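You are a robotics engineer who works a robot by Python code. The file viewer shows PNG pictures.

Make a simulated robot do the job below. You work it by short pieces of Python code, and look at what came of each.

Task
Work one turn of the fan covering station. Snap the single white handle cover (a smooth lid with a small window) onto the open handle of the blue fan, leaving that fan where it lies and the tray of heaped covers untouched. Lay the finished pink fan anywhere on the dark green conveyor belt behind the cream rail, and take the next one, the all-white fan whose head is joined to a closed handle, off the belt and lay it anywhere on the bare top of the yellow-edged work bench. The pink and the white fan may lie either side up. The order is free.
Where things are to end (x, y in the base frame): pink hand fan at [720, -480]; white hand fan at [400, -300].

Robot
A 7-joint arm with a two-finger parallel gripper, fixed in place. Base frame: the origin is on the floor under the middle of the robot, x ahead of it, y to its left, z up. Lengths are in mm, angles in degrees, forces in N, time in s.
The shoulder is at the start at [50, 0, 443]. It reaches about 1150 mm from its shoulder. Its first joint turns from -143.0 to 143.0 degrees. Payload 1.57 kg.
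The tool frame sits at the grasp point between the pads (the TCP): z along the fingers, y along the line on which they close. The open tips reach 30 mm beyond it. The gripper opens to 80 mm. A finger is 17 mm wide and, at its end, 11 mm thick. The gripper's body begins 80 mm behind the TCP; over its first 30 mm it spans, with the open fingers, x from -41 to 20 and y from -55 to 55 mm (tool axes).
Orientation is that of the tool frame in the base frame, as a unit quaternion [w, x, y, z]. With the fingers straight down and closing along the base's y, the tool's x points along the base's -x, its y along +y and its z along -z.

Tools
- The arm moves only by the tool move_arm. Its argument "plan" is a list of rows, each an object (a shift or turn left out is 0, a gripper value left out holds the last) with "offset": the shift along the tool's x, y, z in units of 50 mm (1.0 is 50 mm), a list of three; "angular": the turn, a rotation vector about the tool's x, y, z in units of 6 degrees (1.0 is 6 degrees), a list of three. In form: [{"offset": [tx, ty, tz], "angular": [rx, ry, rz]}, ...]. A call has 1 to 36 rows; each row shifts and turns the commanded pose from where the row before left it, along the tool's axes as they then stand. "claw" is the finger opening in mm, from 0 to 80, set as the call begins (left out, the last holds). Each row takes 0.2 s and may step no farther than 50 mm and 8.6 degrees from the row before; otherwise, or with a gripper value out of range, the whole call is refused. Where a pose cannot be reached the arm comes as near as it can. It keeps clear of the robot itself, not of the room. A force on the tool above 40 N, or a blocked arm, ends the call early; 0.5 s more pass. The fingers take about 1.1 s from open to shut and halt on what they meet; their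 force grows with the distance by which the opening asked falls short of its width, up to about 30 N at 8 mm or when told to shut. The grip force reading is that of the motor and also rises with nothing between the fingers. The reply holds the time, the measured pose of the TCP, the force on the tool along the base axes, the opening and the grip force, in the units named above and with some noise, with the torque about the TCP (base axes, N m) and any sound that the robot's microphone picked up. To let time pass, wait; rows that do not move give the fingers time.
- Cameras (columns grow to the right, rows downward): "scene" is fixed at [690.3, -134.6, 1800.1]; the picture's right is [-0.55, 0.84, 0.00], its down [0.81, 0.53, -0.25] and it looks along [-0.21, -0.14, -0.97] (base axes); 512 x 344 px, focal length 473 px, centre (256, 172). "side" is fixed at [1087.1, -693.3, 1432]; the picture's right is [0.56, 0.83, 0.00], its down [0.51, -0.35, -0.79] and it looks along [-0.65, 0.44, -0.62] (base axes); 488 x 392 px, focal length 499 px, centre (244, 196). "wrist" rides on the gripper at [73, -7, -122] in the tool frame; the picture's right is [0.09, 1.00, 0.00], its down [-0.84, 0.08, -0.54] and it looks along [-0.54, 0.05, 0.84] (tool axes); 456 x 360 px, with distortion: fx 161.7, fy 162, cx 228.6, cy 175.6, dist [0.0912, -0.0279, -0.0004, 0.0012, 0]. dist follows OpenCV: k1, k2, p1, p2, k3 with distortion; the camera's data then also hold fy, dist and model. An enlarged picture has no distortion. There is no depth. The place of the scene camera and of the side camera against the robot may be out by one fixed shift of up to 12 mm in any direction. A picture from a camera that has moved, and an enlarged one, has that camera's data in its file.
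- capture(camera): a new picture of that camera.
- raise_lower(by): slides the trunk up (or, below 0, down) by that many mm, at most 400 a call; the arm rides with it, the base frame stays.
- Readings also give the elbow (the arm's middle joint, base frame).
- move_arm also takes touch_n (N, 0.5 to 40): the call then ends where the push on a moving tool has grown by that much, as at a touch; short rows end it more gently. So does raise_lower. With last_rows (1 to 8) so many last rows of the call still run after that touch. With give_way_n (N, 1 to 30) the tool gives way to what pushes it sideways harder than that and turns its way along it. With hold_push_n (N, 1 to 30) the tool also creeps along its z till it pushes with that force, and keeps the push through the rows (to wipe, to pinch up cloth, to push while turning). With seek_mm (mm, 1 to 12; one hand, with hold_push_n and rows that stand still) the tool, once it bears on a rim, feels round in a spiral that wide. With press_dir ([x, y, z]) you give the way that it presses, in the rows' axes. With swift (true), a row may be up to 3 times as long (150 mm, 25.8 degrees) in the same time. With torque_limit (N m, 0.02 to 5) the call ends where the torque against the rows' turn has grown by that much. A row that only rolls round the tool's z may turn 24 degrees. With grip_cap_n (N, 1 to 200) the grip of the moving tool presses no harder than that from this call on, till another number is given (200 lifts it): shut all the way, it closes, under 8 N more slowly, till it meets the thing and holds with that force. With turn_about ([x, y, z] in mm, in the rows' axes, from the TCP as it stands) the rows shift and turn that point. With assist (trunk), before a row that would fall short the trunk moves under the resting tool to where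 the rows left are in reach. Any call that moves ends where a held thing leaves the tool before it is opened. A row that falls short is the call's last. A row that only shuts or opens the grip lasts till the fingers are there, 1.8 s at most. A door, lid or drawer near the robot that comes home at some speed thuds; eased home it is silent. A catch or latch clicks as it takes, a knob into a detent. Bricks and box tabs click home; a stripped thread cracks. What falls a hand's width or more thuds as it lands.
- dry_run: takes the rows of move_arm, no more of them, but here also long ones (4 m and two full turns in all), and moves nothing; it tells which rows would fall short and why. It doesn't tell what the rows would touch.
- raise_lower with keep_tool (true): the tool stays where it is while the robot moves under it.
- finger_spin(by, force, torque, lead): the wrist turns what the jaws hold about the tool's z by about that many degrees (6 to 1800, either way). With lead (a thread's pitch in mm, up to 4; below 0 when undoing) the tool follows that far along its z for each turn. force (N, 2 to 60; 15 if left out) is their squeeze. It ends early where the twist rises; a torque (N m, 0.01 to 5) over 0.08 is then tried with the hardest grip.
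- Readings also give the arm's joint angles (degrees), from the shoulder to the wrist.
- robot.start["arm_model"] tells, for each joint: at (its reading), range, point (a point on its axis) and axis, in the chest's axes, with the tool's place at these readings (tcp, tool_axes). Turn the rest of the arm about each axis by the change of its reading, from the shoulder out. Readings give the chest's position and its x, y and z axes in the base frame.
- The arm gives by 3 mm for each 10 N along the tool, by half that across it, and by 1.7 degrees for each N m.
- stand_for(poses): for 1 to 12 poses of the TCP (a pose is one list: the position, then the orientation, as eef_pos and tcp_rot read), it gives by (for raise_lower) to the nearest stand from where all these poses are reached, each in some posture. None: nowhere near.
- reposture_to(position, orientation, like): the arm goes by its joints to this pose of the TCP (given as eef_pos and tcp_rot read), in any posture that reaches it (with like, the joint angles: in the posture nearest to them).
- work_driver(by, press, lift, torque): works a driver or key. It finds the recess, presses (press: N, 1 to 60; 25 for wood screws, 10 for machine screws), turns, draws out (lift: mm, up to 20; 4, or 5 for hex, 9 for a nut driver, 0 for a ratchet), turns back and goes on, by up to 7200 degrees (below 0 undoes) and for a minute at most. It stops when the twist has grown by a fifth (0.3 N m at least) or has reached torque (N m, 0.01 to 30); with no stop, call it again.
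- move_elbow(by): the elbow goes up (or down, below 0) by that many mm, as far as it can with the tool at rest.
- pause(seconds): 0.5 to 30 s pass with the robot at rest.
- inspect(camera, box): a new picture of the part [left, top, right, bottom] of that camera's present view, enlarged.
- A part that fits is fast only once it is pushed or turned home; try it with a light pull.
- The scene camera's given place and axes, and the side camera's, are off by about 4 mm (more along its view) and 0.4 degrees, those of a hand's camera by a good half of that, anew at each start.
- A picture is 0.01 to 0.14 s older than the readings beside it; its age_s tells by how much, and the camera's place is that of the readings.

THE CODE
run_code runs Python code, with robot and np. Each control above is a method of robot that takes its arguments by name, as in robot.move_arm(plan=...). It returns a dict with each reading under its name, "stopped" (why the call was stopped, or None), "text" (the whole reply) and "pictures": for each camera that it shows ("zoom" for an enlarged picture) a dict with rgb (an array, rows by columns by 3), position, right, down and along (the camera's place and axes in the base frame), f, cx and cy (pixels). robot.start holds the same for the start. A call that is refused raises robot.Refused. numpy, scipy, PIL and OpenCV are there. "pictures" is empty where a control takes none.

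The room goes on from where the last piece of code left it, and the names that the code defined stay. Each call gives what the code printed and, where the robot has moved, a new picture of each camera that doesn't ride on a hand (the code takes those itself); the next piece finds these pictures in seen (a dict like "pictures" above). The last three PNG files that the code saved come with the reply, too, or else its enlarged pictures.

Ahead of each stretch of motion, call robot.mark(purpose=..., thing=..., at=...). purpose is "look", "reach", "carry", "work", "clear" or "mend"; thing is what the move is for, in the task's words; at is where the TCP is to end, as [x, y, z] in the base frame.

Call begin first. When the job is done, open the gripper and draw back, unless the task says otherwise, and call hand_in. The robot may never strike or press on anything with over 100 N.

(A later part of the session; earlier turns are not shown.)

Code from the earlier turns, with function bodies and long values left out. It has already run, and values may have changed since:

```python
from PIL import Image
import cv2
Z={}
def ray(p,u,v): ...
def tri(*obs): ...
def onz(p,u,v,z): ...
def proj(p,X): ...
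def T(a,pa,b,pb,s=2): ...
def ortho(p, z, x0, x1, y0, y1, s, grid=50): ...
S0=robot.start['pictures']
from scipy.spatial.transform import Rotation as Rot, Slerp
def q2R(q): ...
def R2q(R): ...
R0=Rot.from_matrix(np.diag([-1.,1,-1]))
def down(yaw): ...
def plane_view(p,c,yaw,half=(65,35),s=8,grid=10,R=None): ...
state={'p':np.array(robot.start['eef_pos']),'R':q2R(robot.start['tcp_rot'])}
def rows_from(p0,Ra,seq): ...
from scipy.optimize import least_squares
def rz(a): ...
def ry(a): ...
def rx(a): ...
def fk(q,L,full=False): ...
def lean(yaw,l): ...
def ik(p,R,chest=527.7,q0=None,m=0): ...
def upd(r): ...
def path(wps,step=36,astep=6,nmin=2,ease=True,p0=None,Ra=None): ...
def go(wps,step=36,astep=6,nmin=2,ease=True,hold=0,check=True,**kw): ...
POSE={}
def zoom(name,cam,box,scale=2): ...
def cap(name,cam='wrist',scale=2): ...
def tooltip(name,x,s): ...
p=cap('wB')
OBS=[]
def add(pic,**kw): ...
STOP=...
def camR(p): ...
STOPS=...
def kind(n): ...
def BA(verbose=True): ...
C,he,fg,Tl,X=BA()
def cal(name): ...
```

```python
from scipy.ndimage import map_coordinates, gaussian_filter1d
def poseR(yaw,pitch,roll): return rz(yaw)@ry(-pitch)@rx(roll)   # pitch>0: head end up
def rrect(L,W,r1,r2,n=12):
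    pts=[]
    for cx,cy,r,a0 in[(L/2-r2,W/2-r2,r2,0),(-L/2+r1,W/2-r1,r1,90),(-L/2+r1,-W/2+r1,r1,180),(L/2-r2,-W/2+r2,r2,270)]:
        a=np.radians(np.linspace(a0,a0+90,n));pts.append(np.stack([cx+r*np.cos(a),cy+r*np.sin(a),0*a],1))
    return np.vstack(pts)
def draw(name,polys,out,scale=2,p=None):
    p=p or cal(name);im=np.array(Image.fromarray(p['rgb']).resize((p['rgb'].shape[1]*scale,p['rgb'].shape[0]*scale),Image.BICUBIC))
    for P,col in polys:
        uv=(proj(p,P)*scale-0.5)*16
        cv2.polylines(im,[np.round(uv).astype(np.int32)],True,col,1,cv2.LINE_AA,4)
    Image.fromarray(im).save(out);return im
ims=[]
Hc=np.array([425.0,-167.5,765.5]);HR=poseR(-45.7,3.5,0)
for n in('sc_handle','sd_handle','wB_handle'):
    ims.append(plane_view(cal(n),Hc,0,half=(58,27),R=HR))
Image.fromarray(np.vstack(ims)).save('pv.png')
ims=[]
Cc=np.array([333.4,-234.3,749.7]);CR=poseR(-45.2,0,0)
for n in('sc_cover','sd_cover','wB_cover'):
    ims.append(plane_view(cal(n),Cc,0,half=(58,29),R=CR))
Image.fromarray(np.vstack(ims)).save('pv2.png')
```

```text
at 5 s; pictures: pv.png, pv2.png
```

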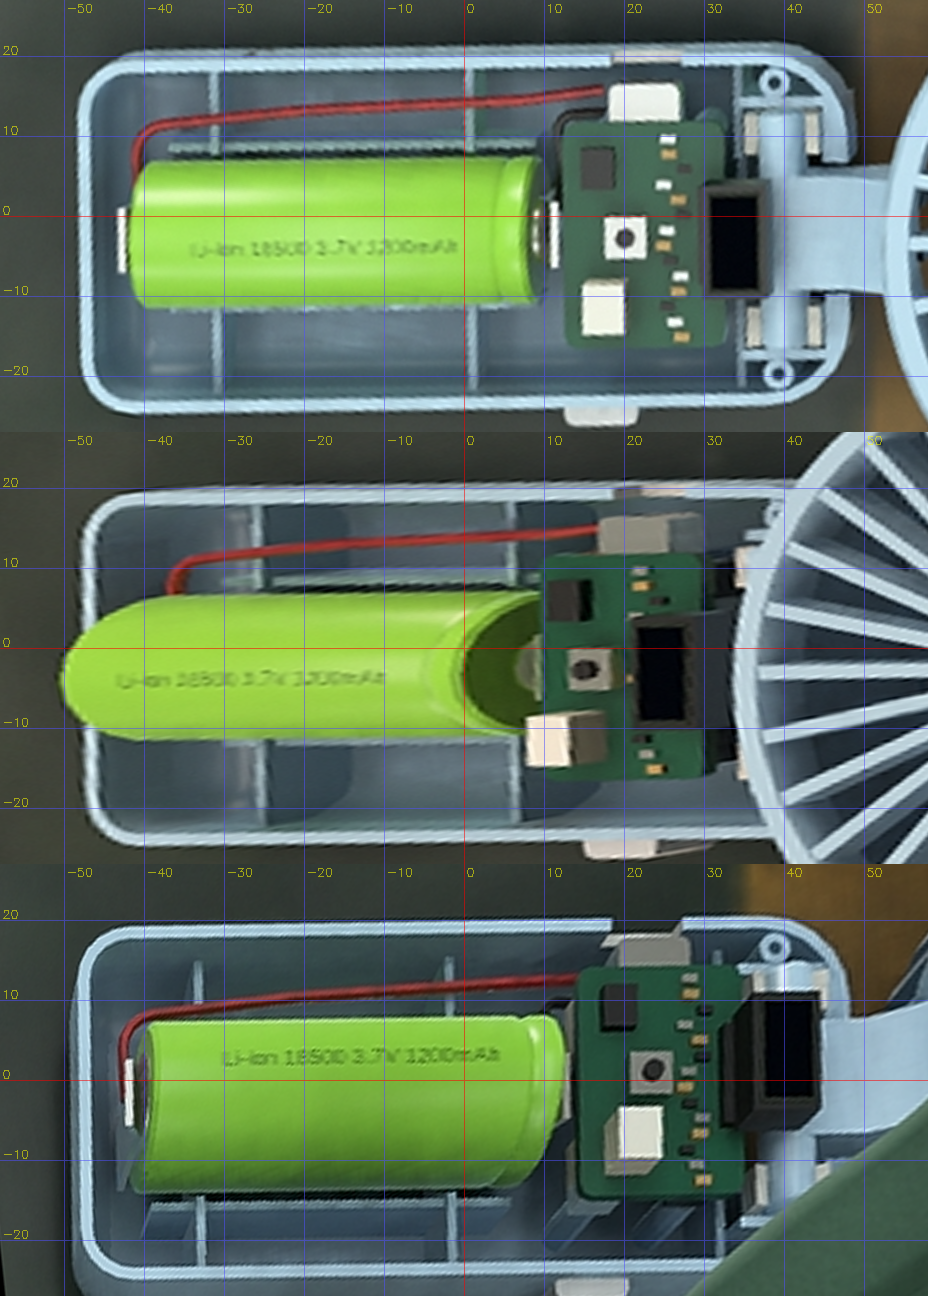

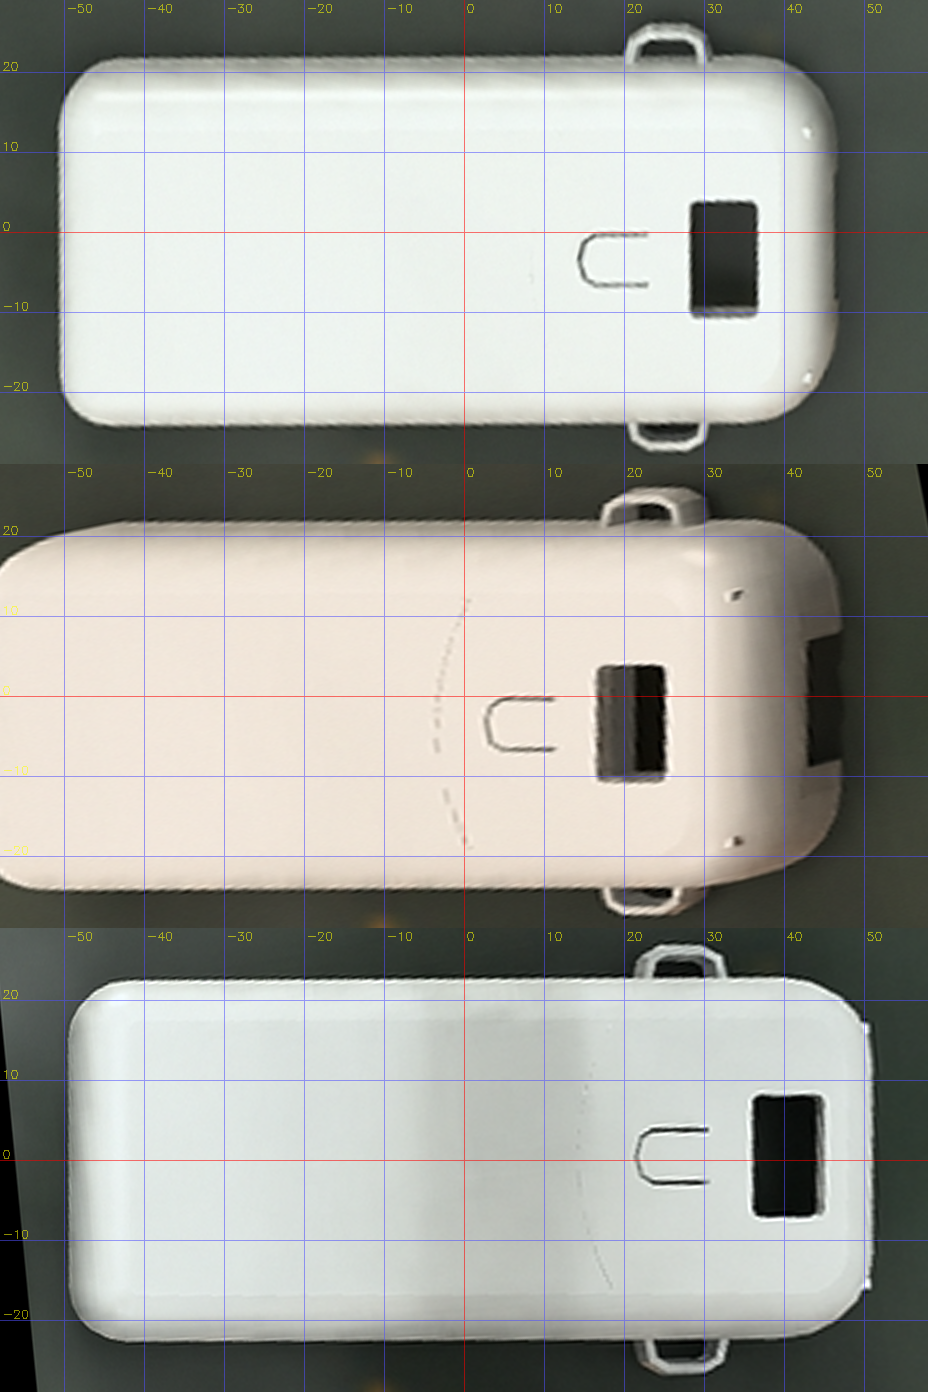

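```python
def rim_samples(L,W,r1,r2):
    S=[]
    for x in np.arange(-38,35,2.):
        if not 16<x<29: S.append((x,W/2,0,1))
        if not 10<x<26: S.append((x,-W/2,0,-1))
    for y in np.arange(-14,14.1,2.): S.append((-L/2,y,-1,0))
    for cx,cy,r,a0 in[(L/2-r2,W/2-r2,r2,0),(-L/2+r1,W/2-r1,r1,90),(-L/2+r1,-W/2+r1,r1,180),(L/2-r2,-W/2+r2,r2,270)]:
        for a in np.radians(np.linspace(a0+5,a0+85,7)): S.append((cx+r*np.cos(a),cy+r*np.sin(a),np.cos(a),np.sin(a)))
    S=np.array(S);return np.c_[S[:,:2],0*S[:,0]],np.c_[S[:,2:],0*S[:,0]]
def fit_rim(pics,x0,its=4,fixdim=False,skip=None):
    x=np.array(x0,float)
    for it in range(its):
        P,N=rim_samples(*x[6:]);R=poseR(*x[3:6]);meas=[]
        for nm,p in pics.items():
            g=p['rgb'][...,2].astype(float);t=np.arange(-3,3.01,0.05);rg=1.2 if it==0 else 0.6
            for i in range(len(P)):
                if skip and skip(nm,P[i]):continue
                Q=x[:3]+(P[i]+t[:,None]*N[i])@R.T;uv=proj(p,Q)-0.5
                if uv.min()<1 or uv[:,0].max()>g.shape[1]-2 or uv[:,1].max()>g.shape[0]-2: continue
                pr=map_coordinates(g,[uv[:,1],uv[:,0]],order=1);d=gaussian_filter1d(pr,3,order=1)
                k=14;sc=np.full(len(t),-1.);sc[k:-k]=d[:-2*k]-d[2*k:];sc[np.abs(t)>rg]=-1
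                j=sc.argmax()
                if sc[j]>3 and abs(t[j])<rg-0.06 and min(d[j-k],-d[j+k])>0.8: meas.append((nm,i,ray(p,*(uv[j]+0.5))))
        I=np.array([m[1] for m in meas]);O=np.array([m[2][0] for m in meas]);D=np.array([m[2][1] for m in meas])
        def f(y):
            P,N=rim_samples(*y[6:]);R=poseR(*y[3:6]);o=(O-y[:3])@R;d=D@R;h=o-d*(o[:,2]/d[:,2])[:,None]
            return np.r_[((h-P[I])*N[I]).sum(1),(y[6:]-x0[6:])*(100 if fixdim else 0.01)]
        s=least_squares(f,x,loss='soft_l1',f_scale=0.1);x=s.x
    print('rim',x,'n',{k:sum(m[0]==k for m in meas) for k in pics},'rms',np.sqrt(np.mean(s.fun**2)))
    return x
skip=lambda nm,P:(nm=='sd_handle' and (P[0]>36 or (P[0]<-45 and abs(P[1])<10))) or (nm=='wB_handle' and P[0]>28 and P[1]<0)
c0=Hc+HR@[0,-1.8,0]
H=fit_rim({n:cal(n) for n in('sc_handle','sd_handle','wB_handle')},np.r_[c0,-45.0,3,0,95,42.8,6,9.5],skip=skip)
H2=fit_rim({n:cal(n) for n in('sc_handle','sd_handle')},H,skip=skip)
H3=fit_rim({n:cal(n) for n in('sc_handle','wB_handle')},H,skip=skip)
for k in('disp','button','bossR','cont'):print(k,(X[k]-H[:3])@poseR(*H[3:6]))
Cc=np.array([332.45,-233.6,749.7])
for k in('win1','win2','win3','win4','Utip','Ua','Ub'):print(k,(X[k]-Cc)@CR)
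print(Tl['B'][0],(Tl['B'][1]*R0.inv()).as_euler('ZYX',degrees=True))
```

```text
rim [ 423.51 -169.    765.44  -44.94    3.8     0.08   94.84   42.62    5.95
   10.26] n {'sc_handle': 98, 'sd_handle': 81, 'wB_handle': 93} rms 0.06964785162368008
rim [ 423.15 -169.01  764.08  -45.2     2.37    0.17   94.45   42.69    5.9
   10.04] n {'sc_handle': 100, 'sd_handle': 81} rms 0.05416565917012107
rim [ 423.58 -169.03  765.42  -44.91    3.69    0.11   95.     42.62    5.9
   10.39] n {'sc_handle': 98, 'wB_handle': 93} rms 0.04363477856612839
disp [35.26 -0.04  7.6 ]
button [20.89 -0.1   4.42]
bossR [38.99 18.31 -0.32]
cont [-42.38   0.01   1.96]
win1 [39.21 -6.96 10.64]
win2 [30.88 -6.99 10.76]
win3 [30.9   7.26 10.81]
win4 [39.19  7.47 10.9 ]
Utip [17.15 -0.03 10.62]
Ua [25.77 -3.01 10.91]
Ub [25.71  3.32 10.92]
[ 331.7  -238.08  822.27] [-45.07  -0.61   0.13]
at 5 s; pictures: none, as the robot has not moved
```

```python
def eul(R): return (R*R0.inv()).as_euler('ZYX',degrees=True)
def stop(s):
    cap('w'+s,scale=0);STOPS[s]=POSE['w'+s]+(Z['w'+s],);state['stop']=s
def zs(name,cam,box,scale=2):
    STOP[name]=state['stop'];return zoom(name,cam,box,scale)
state['p'],state['R']=Tl['B']
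robot.mark(purpose='reach',thing='white handle cover',at=[332.5,-233.6,781.3])
r=go([([332.45,-233.8,798],down(-45.2)),([332.45,-233.6,781.3],down(-45.2))],step=14,claw=56)
print(eul(state['R']))
stop('C')
zs('wC_cover','wrist',[157,88,303,203])
zs('wC_handle','wrist',[275,120,410,227])
zs('sd_gripC','side',[180,130,290,218])
```

```text
5 rows None
clock: 6.6
eef_pos: [333.7, -234.4, 779.8]
tcp_rot: [0.001, 0.383, 0.924, 0.001]
contact_force: [-0.2, -0.3, 0.8]
wrist_torque: [-0.02, -0.01, 0.0]
width: 55.8
grasp_force: 0.0
joint angles: [11.1, -2.6, 18.4, 20.9, -37.5, 34.2, 29.9]
elbow: [102.6, -171.7, 1052.2]
joints allow a turn about the tool's z of: [200.0, -210.0]
trunk travel left (down, up): [-208.0, 2.0]
chest position: [1.1, -0.3, 571.4]
chest axes: [[1.0, 0.0, -0.0001], [0.0, 1.0, 0.0002], [0.0001, -0.0002, 1.0]]
[-45.03  -0.06   0.15]
wC_cover (360, 456, 3) {'f': 514.4, 'cx': 224.0, 'cy': 272.3}
wC_handle (360, 456, 3) {'f': 553.5, 'cx': -140.3, 'cy': 186.6}
sd_gripC (392, 488, 3) {'f': 2213.5, 'cx': 283.9, 'cy': 293.6}
at 7 s; pictures: scene, side, wC_cover.png, wC_handle.png, sd_gripC.png
```

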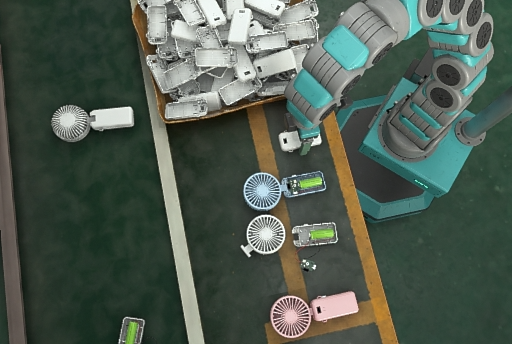

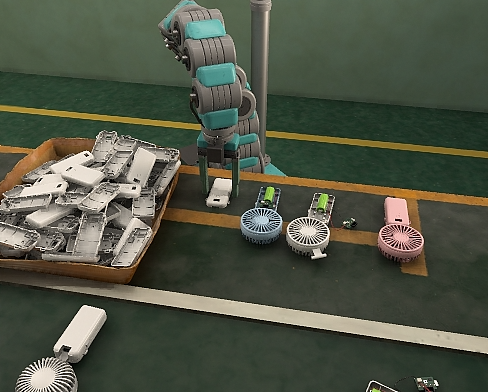

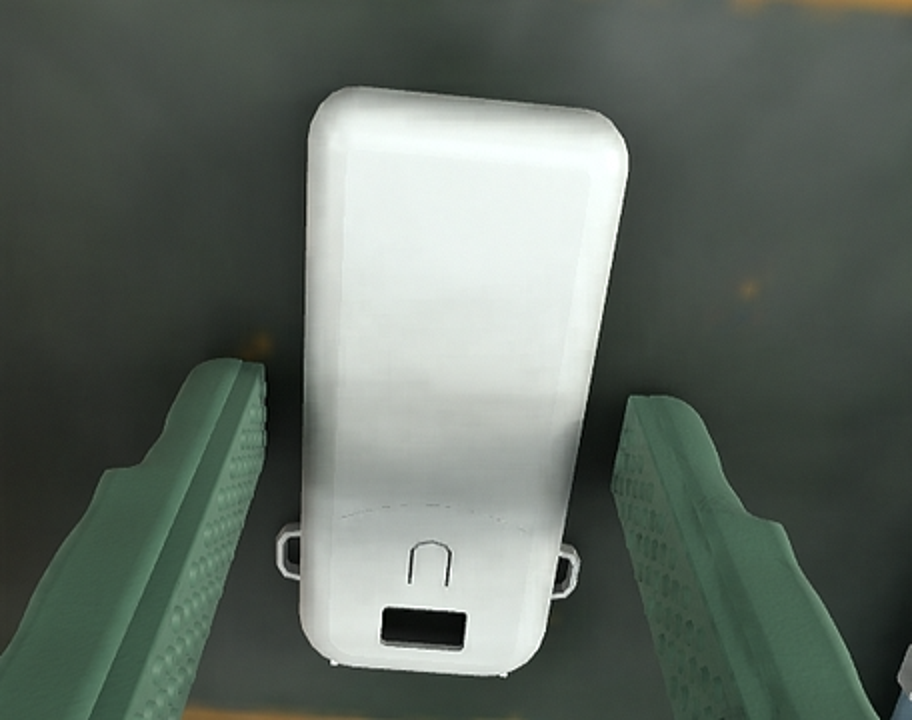

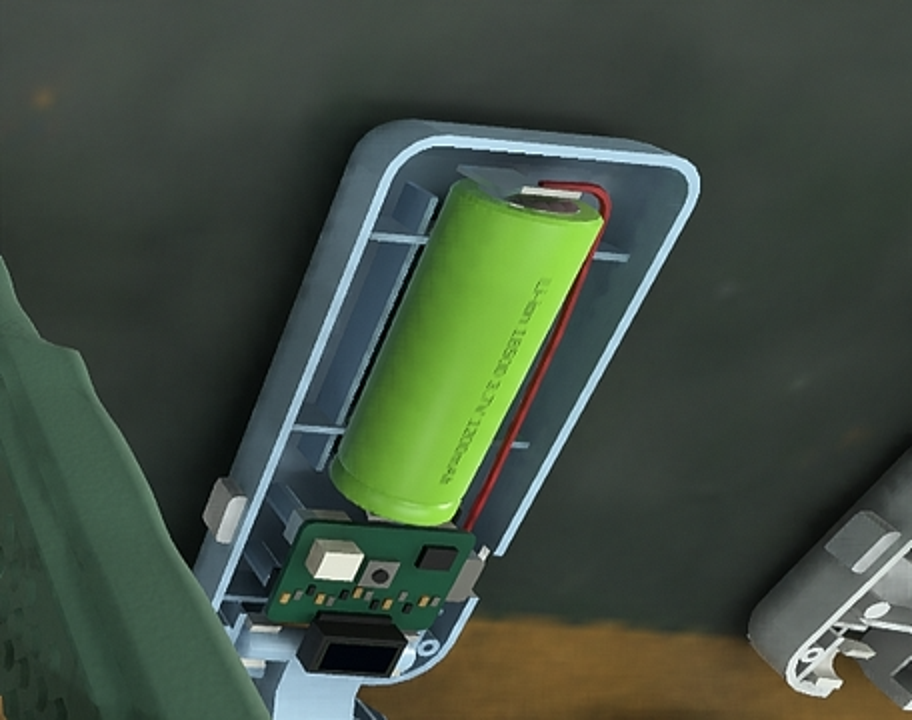

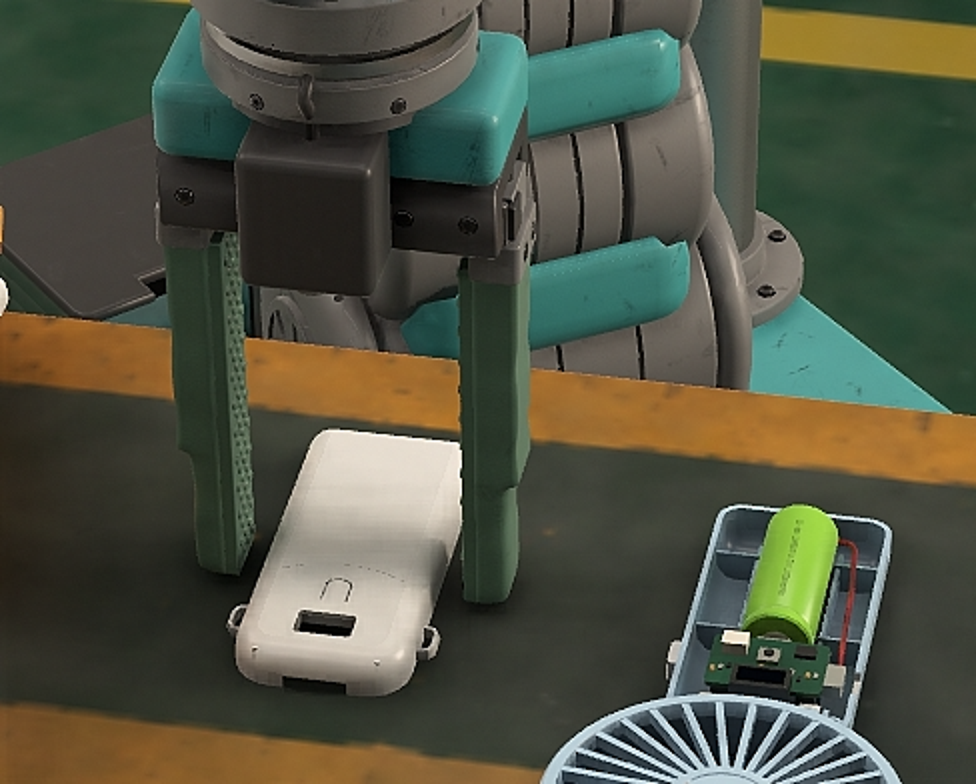

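```python
add('wC_cover',win1=(379,645),win2=(382,605),win3=(467,612),win4=(462,652),Utip=(432,541),Ua=(409,585),Ub=(447,587),spot1=(257,347),spot2=(749,290),fLp=(264,364),fRp=(629,396))
add('wC_handle',button=(380,576),chip=(438,558),wbox=(339,566),disp=(357,659),bossR=(428,648),cont=(551,193))
add('sd_gripC',fLm=(239,574),fLp=(255,537),fRm=(464,601),T1=(183,196),T3=(404,218),T4=(468,225))
C,he,fg,Tl,X=BA()
for k in('win1','win2','win3','win4','spot1','spot2','disp','cont'):print(k,X[k])
print(Tl['C'][0],eul(Tl['C'][1]))
skip=lambda nm,P:(nm=='sd_handle' and (P[0]>36 or (P[0]<-45 and abs(P[1])<10))) or (nm in('wB_handle','wC_handle') and P[0]>28 and P[1]<0)
H=fit_rim({n:cal(n) for n in('sc_handle','sd_handle','wB_handle','wC_handle')},H,skip=skip)
```

```text
cost 46.074016782141015 shift [-0.01  2.63  0.23] sc [-1.61  1.38 -1.32  0.12  0.26 -0.23] sd [ 1.61 -0.89  1.37  0.19  0.03 -0.2 ] he [ 0.39  0.99  1.68  0.02  0.19 -0.08] [  73.56   -6.08 -119.99] fg [-0.21  0.88 -0.09]
stop 0 [-0.15  0.01 -0.79  0.01  0.04  0.  ]
stop A [-0.44  0.3  -0.48  0.08 -0.07  0.02]
stop B [ 0.95 -0.74  0.25  0.06  0.1  -0.02]
stop C [-0.29  0.31  1.18 -0.07 -0.08 -0.  ]
  big ('sd_cover', 'Utip') [4.39 1.  ]
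win1 [ 355.3  -266.53  759.91]
win2 [ 349.35 -260.6   759.95]
win3 [ 359.5  -250.54  760.03]
win4 [ 365.53 -256.33  760.16]
spot1 [ 305.02 -248.83  749.19]
spot2 [ 346.03 -184.43  749.18]
disp [ 448.21 -193.63  774.94]
cont [ 393.6  -139.12  764.13]
[ 333.41 -234.09  780.98] [-45.03  -0.17   0.16]
rim [ 423.56 -169.    764.94  -44.93    3.77    0.03   94.7    42.63    5.95
    9.93] n {'sc_handle': 99, 'sd_handle': 81, 'wB_handle': 93, 'wC_handle': 94} rms 0.06381563829580131
at 7 s; pictures: none, as the robot has not moved
```

```python
r=upd(robot.move_arm(plan=[{'offset':[0,0,0]}],claw=0,grip_cap_n=20));print(r['text'])
stop('D')
zs('wD_cover','wrist',[157,88,303,203])
zs('sd_gripD','side',[190,168,252,218])
```

```text
clock: 7.9
eef_pos: [332.6, -233.0, 781.7]
tcp_rot: [-0.003, 0.382, 0.924, -0.001]
contact_force: [0.3, -0.3, 0.4]
mean force: [-0.04, -0.03, -0.09]
wrist_torque: [0.01, 0.0, 0.0]
width: 43.0
grasp_force: 17.3
joint angles: [11.0, -2.5, 18.3, 20.8, -37.5, 34.4, 29.7]
elbow: [101.9, -170.9, 1051.8]
joints allow a turn about the tool's z of: [200.0, -210.0]
trunk travel left (down, up): [-208.0, 2.0]
chest position: [1.0, -0.3, 571.4]
chest axes: [[1.0, 0.0, -0.0001], [0.0, 1.0, 0.0002], [0.0001, -0.0002, 1.0]]
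wD_cover (360, 456, 3) {'f': 514.4, 'cx': 224.0, 'cy': 272.3}
sd_gripD (392, 488, 3) {'f': 3911.8, 'cx': 424.3, 'cy': 219.5}
at 8 s; pictures: scene, side, wD_cover.png, sd_gripD.png
```

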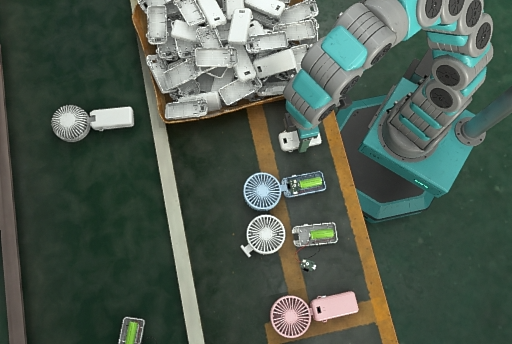

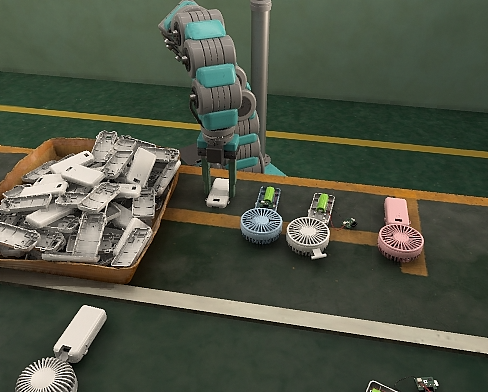

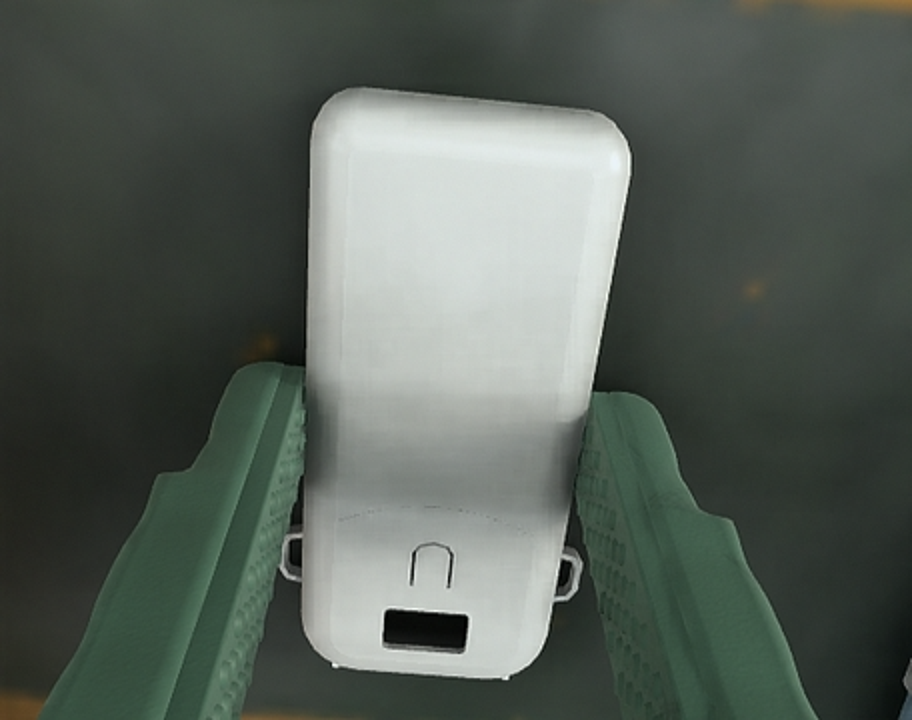

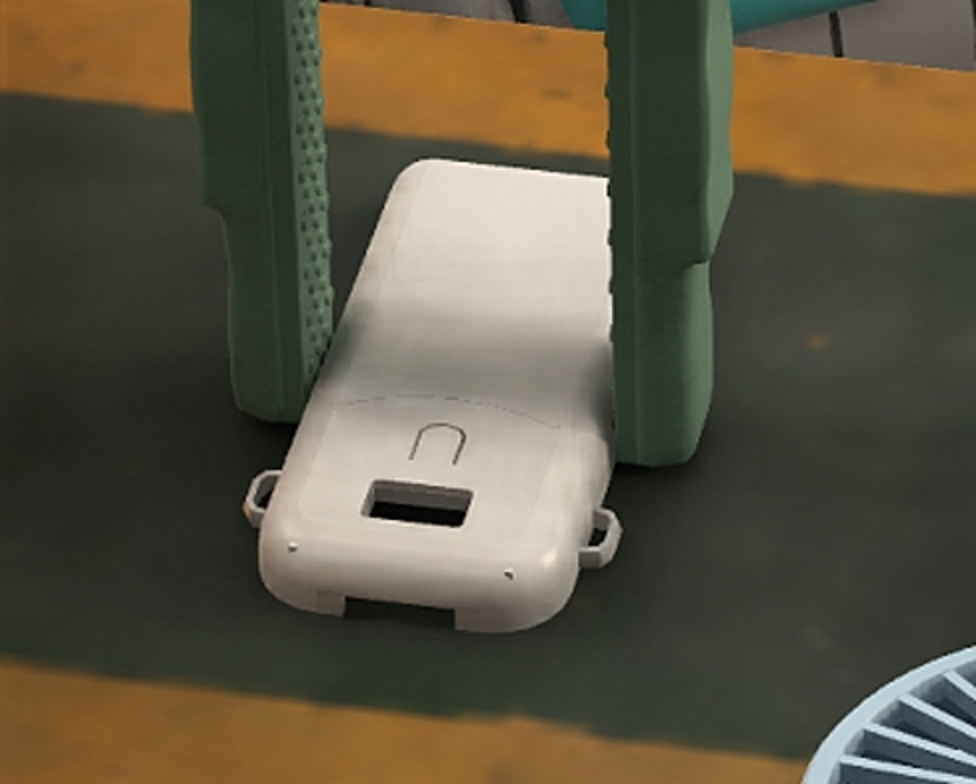

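```python
CM={'win1':[39.2,-7.17,10.8],'win2':[30.9,-7.17,10.8],'win3':[30.9,7.17,10.8],'win4':[39.2,7.17,10.8],'Utip':[17.15,0,10.8],'Ua':[25.74,-3.17,10.8],'Ub':[25.74,3.17,10.8]}
wc=np.mean([X['win%d'%i] for i in(1,2,3,4)],0);CR=poseR(-45.2,0,0);Cc=wc-CR@[35.05,0,10.8]
ct0=Tl['C'][1].inv().apply(Cc-Tl['C'][0]);cR0=Tl['C'][1].inv()*Rot.from_matrix(CR)
print('cover in tool before closing',ct0)
def toolcam(name):
    p=dict(Z[name]);M=he[1].as_matrix();p.update(position=he[0],right=M[:,0],down=M[:,1],along=M[:,2]);return p
obs=dict(win1=(382,648),win2=(385,608),win3=(470,615),win4=(465,655),Utip=(434,542),Ua=(411,586),Ub=(449,588))
def f(x): return np.r_[(proj(toolcam('wD_cover'),ct0+x+cR0.apply([CM[k] for k in obs]))-np.array(list(obs.values()))/2).ravel(),x*0.5]
s=least_squares(f,np.zeros(3));ct=ct0+s.x;cR=cR0;print('after',ct)
def seat(h):
    HRr=Rot.from_matrix(poseR(*H[3:6]));Rt=HRr*cR.inv()
    return H[:3]+HRr.apply([0,0,h])-Rt.apply(ct),Rt
ps,Rs=seat(0);print(ps,eul(Rs))
state['p']=(Tl['C'][0]*2+state['p'])/3;state['R']=Tl['C'][1]
ph=seat(14)[0]
robot.mark(purpose='carry',thing='white handle cover',at=ps.tolist())
r=go([([335,-232,803],lean(-45,0.5)),([360,-212,820],lean(-45,2)),([405,-178,821],Rs),(ph,Rs)],step=22)
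stop('E')
zs('wE_cover','wrist',[150,70,310,196])
zs('sc_gripE','scene',[268,158,340,206])
zs('sd_gripE','side',[236,168,300,220])
```

```text
cover in tool before closing [ 0.9  -0.25 31.76]
after [ 1.35  0.1  30.49]
[ 422.9  -168.61  795.45] [-44.76  -3.93   0.18]
8 rows None
clock: 10.4
eef_pos: [424.4, -168.6, 807.2]
tcp_rot: [0.027, 0.383, 0.923, -0.012]
contact_force: [0.9, 1.0, -0.4]
wrist_torque: [0.0, 0.01, 0.02]
width: 43.0
grasp_force: 17.2
joint angles: [2.1, 0.2, 12.1, 18.5, -27.2, 33.7, 35.8]
elbow: [178.6, -119.9, 1074.0]
joints allow a turn about the tool's z of: [180.0, -220.0]
trunk travel left (down, up): [-208.0, 2.0]
chest position: [1.3, -0.1, 571.4]
chest axes: [[1.0, 0.0, -0.0006], [0.0, 1.0, -0.0002], [0.0006, 0.0002, 1.0]]
wE_cover (360, 456, 3) {'f': 470.4, 'cx': 224.4, 'cy': 298.5}
sc_gripE (344, 512, 3) {'f': 3360.5, 'cx': -85.3, 'cy': 100.9}
sd_gripE (392, 488, 3) {'f': 3761.3, 'cx': 63.1, 'cy': 211.1}
at 10 s; pictures: scene, side, wE_cover.png, sc_gripE.png, sd_gripE.png
```

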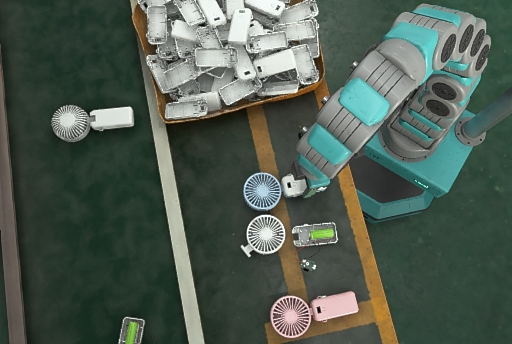

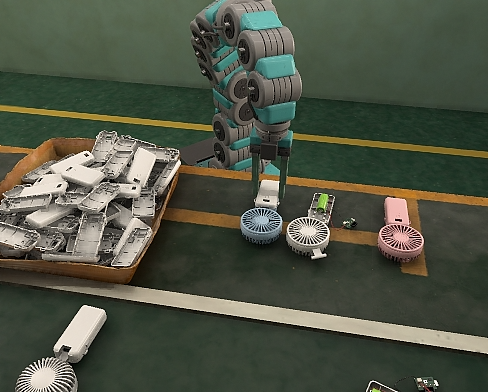

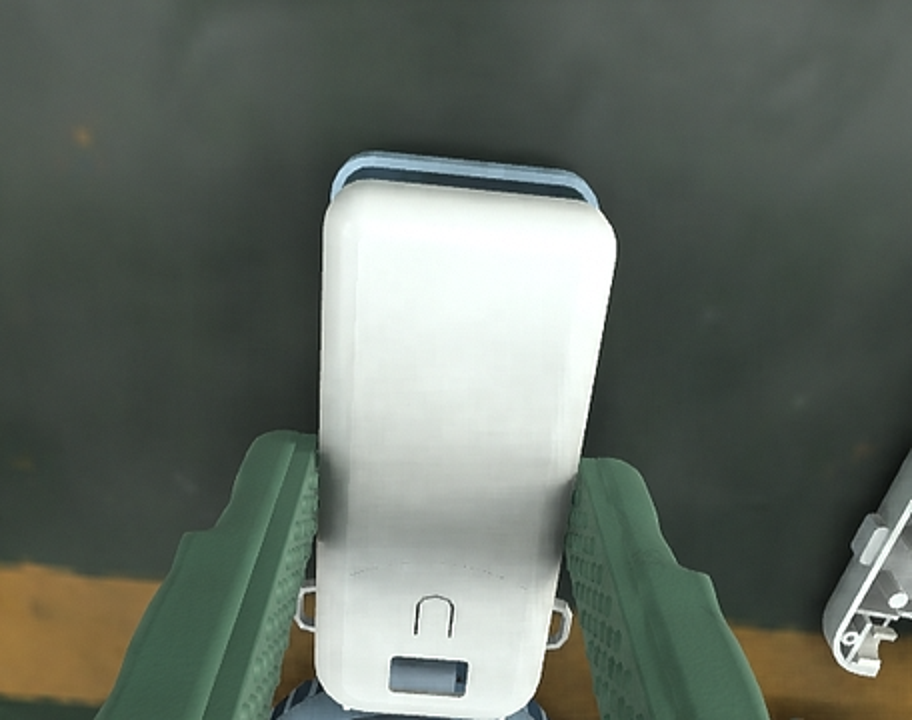

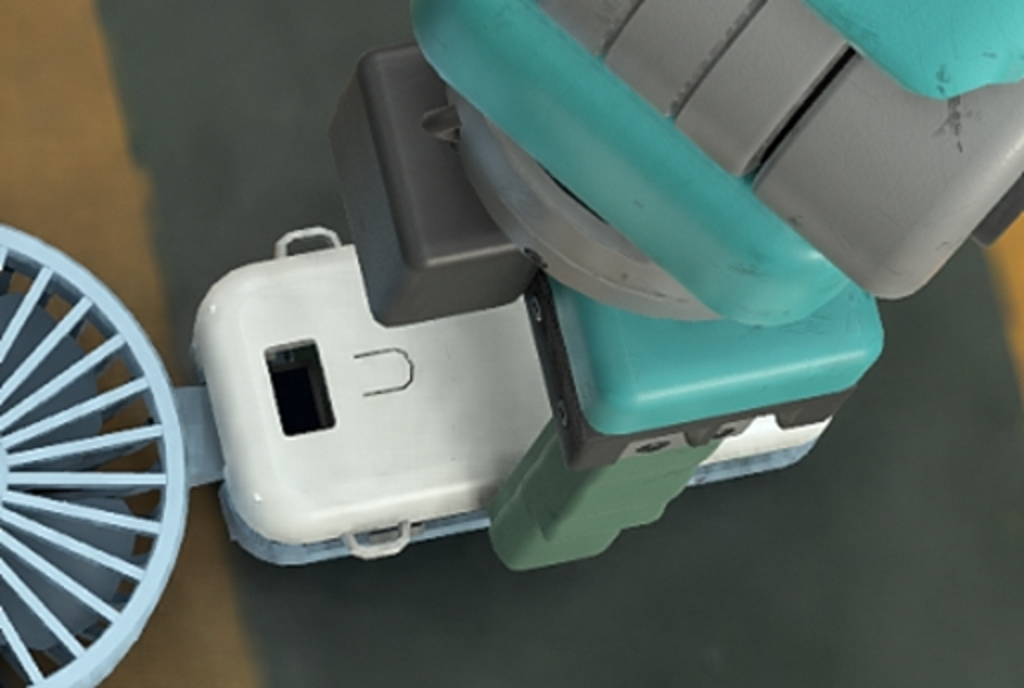

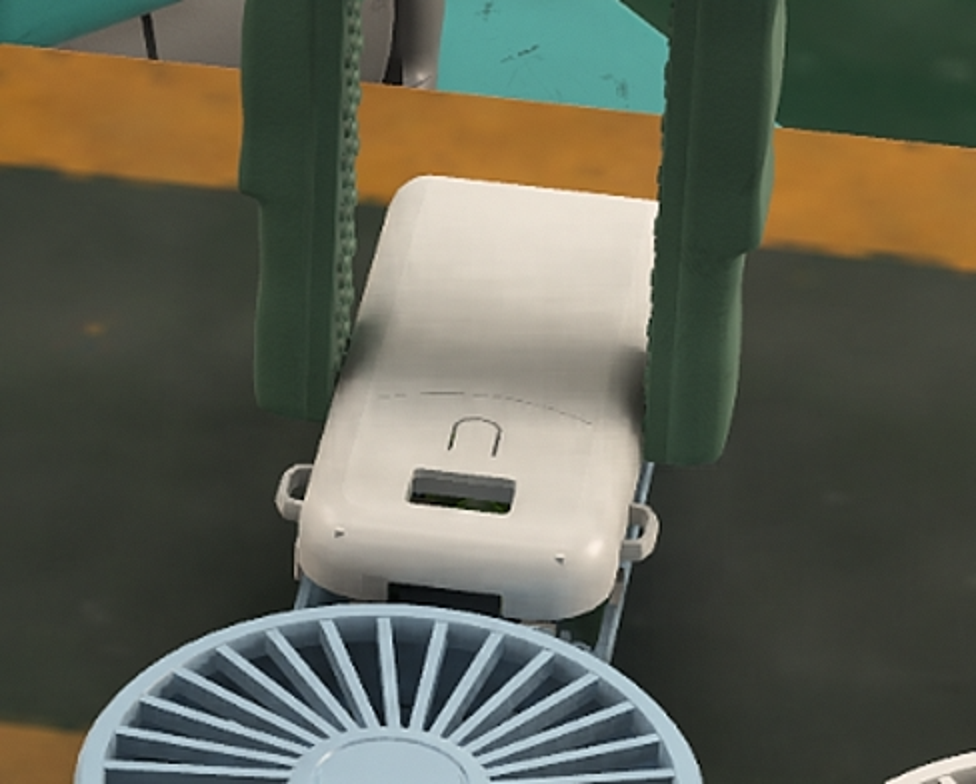

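```python
HRm=poseR(*H[3:6])
o_sc=dict(win1=(264,347),win2=(315,338),win3=(336,427),win4=(285,437),Ua=(354,356),Ub=(363,395))
o_sd=dict(win1=(405,505),win2=(414,467),win3=(518,478),win4=(511,516),Ua=(449,450),Ub=(495,456))
def cover_off(a,oa,b,ob):
    E=[]
    for k in oa:
        P,e=tri((cal(a),oa[k][0]/2,oa[k][1]/2),(cal(b),ob[k][0]/2,ob[k][1]/2));E.append((P-H[:3])@HRm-CM[k]);print(k,E[-1],np.round(e,2))
    return np.mean(E,0)
off=cover_off('sc_gripE',o_sc,'sd_gripE',o_sd);print('offset at window',off)
print('tool eul',eul(state['R']),'from cam',eul(camR(Z['wE'])*he[1].inv()),'pos from cam',Z['wE']['position']-state['R'].apply([73.2,-7.1,-121.7]))
zs('wE_same','wrist',[157,88,303,203])
zs('wE_butt','wrist',[198,80,274,140])
a=Z['wE_same']['rgb'].astype(int);b=Z['wD_cover']['rgb'].astype(int)
Image.fromarray(np.stack([a[...,1],b[...,1],b[...,1]],-1).astype(np.uint8)).resize((912,720),Image.BICUBIC).save('diff.png')
cM=cR.as_matrix()
ims=[plane_view(toolcam('wE_butt'),ct+cM@[-45,0,h],0,half=(14,28),s=16,grid=2,R=cM) for h in(0,-off[2])]
Image.fromarray(np.hstack(ims)).save('pv.png')
```

```text
win1 [ 1.7   0.37 10.98] [0.13 0.13]
win2 [ 2.05  0.56 11.9 ] [0.04 0.04]
win3 [ 2.19  0.69 12.16] [0.02 0.02]
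win4 [ 1.86  0.69 11.31] [0.17 0.17]
Ua [ 1.9   0.59 11.76] [0.04 0.04]
Ub [ 1.97  0.62 11.7 ] [0.12 0.12]
offset at window [ 1.95  0.59 11.64]
tool eul [-45.07  -3.39  -0.08] from cam [-45.24  -3.5   -0.18] pos from cam [ 424.68 -169.53  809.33]
wE_same (360, 456, 3) {'f': 514.4, 'cx': 224.0, 'cy': 272.3}
wE_butt (360, 456, 3) {'f': 980.2, 'cx': 184.0, 'cy': 567.3}
at 10 s; pictures: wE_butt.png, diff.png, pv.png
```

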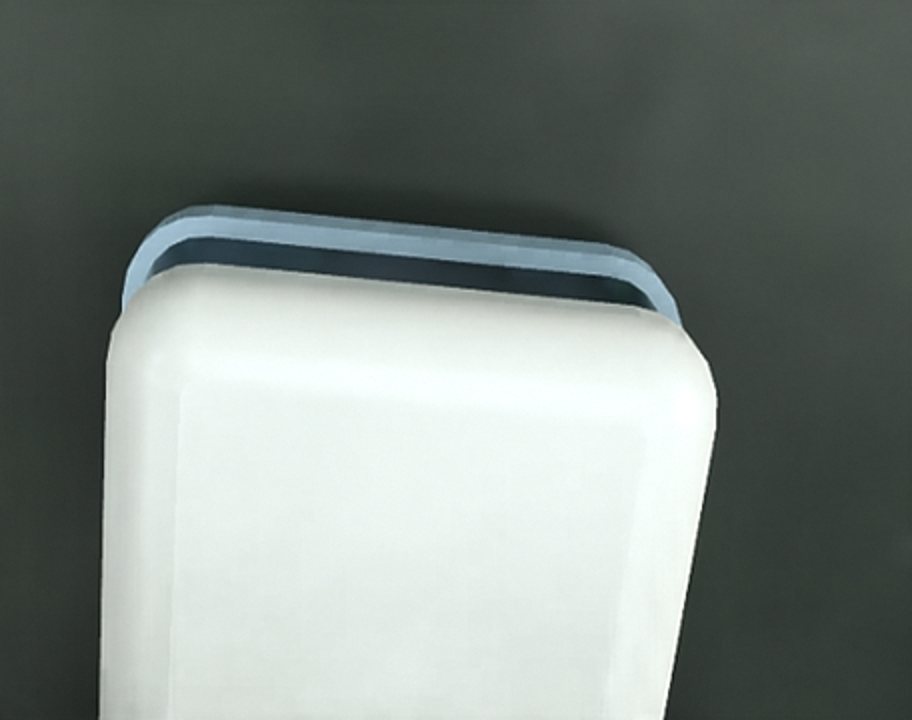

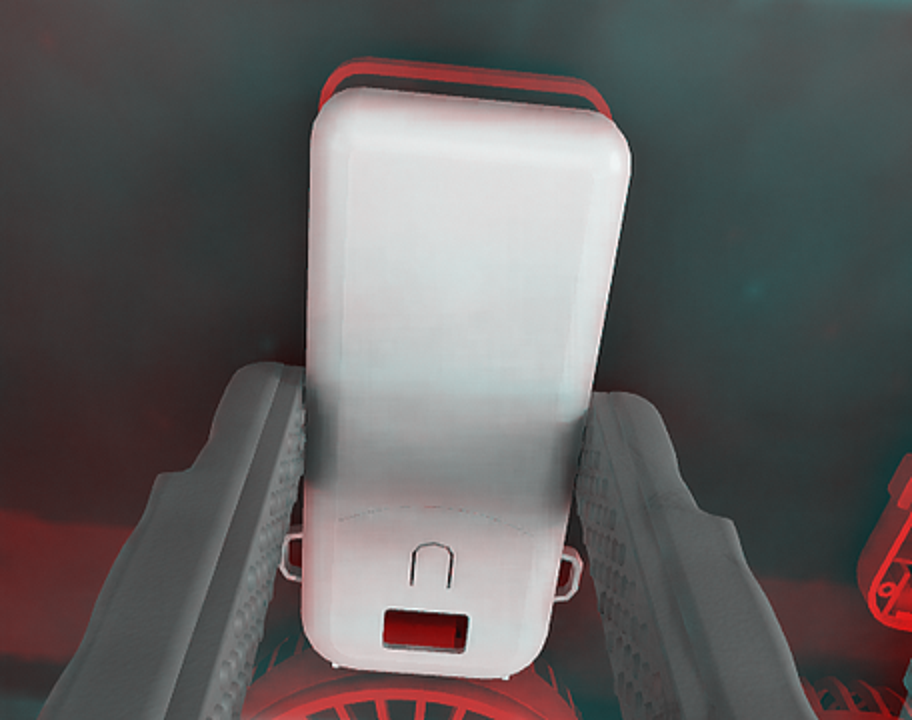

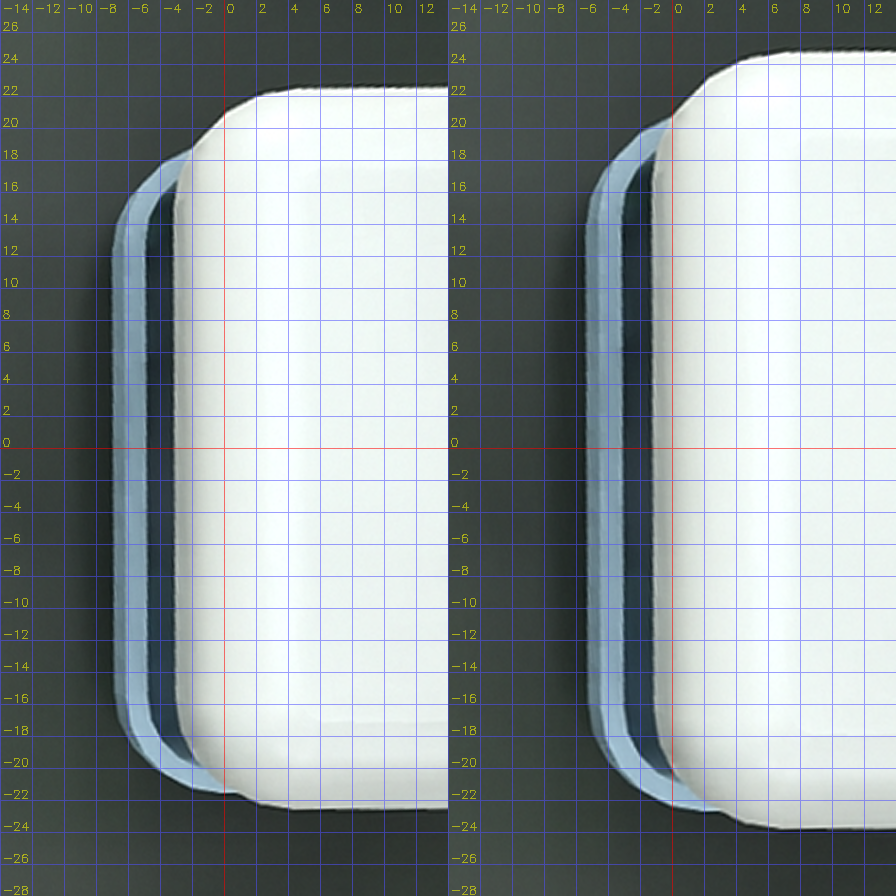

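```python
def rel(d,rot=(0,0,0),n=2,hold=0,**kw):
    # d in the handle's axes (x toward the head, y left, z up); the tool's axes are (-x, y, -z)
    rows=[{'offset':[-d[0]/50/n,d[1]/50/n,-d[2]/50/n],'angular':[a/6/n for a in rot]} for i in range(n)]+[{'offset':[0,0,0]}]*hold
    r=upd(robot.move_arm(plan=rows,**kw));print(r['stopped']);print(r['text']);print(eul(state['R']));return r
Rnow=Rot.from_euler('ZYX',[-45.05,-3.45,-0.1],degrees=True)*R0
dr=np.degrees((Rnow.inv()*Rs).as_rotvec())*0.7;print(dr)
r=rel([-1.75,-0.65,-7.7],dr,n=3,touch_n=3,turn_about=[1.3,0,30.5])
stop('F')
zs('wF_butt','wrist',[198,80,274,140])
zs('sc_gripF','scene',[268,158,340,206])
zs('sd_gripF','side',[236,168,300,220])
ims=[plane_view(toolcam('wF_butt'),ct+cM@[-45,0,h],0,half=(14,28),s=16,grid=2,R=cM) for h in(0,-4)]
Image.fromarray(np.hstack(ims)).save('pv.png')
```

```text
[-0.21 -0.34 -0.2 ]
None
clock: 11.4
eef_pos: [420.6, -166.7, 801.3]
tcp_rot: [0.031, 0.379, 0.925, -0.012]
contact_force: [0.4, 0.0, 0.0]
wrist_torque: [-0.03, -0.01, 0.0]
width: 43.0
grasp_force: 17.1
joint angles: [2.8, -0.2, 12.3, 19.3, -27.5, 32.9, 36.0]
elbow: [172.1, -121.0, 1074.0]
joints allow a turn about the tool's z of: [180.0, -220.0]
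trunk travel left (down, up): [-208.0, 2.0]
chest position: [1.3, -0.1, 571.4]
chest axes: [[1.0, 0.0, -0.0005], [0.0, 1.0, -0.0002], [0.0005, 0.0002, 1.0]]
[-44.56  -3.81   0.07]
wF_butt (360, 456, 3) {'f': 980.2, 'cx': 184.0, 'cy': 567.3}
sc_gripF (344, 512, 3) {'f': 3360.5, 'cx': -85.3, 'cy': 100.9}
sd_gripF (392, 488, 3) {'f': 3761.3, 'cx': 63.1, 'cy': 211.1}
at 11 s; pictures: scene, side, sc_gripF.png, sd_gripF.png, pv.png
```

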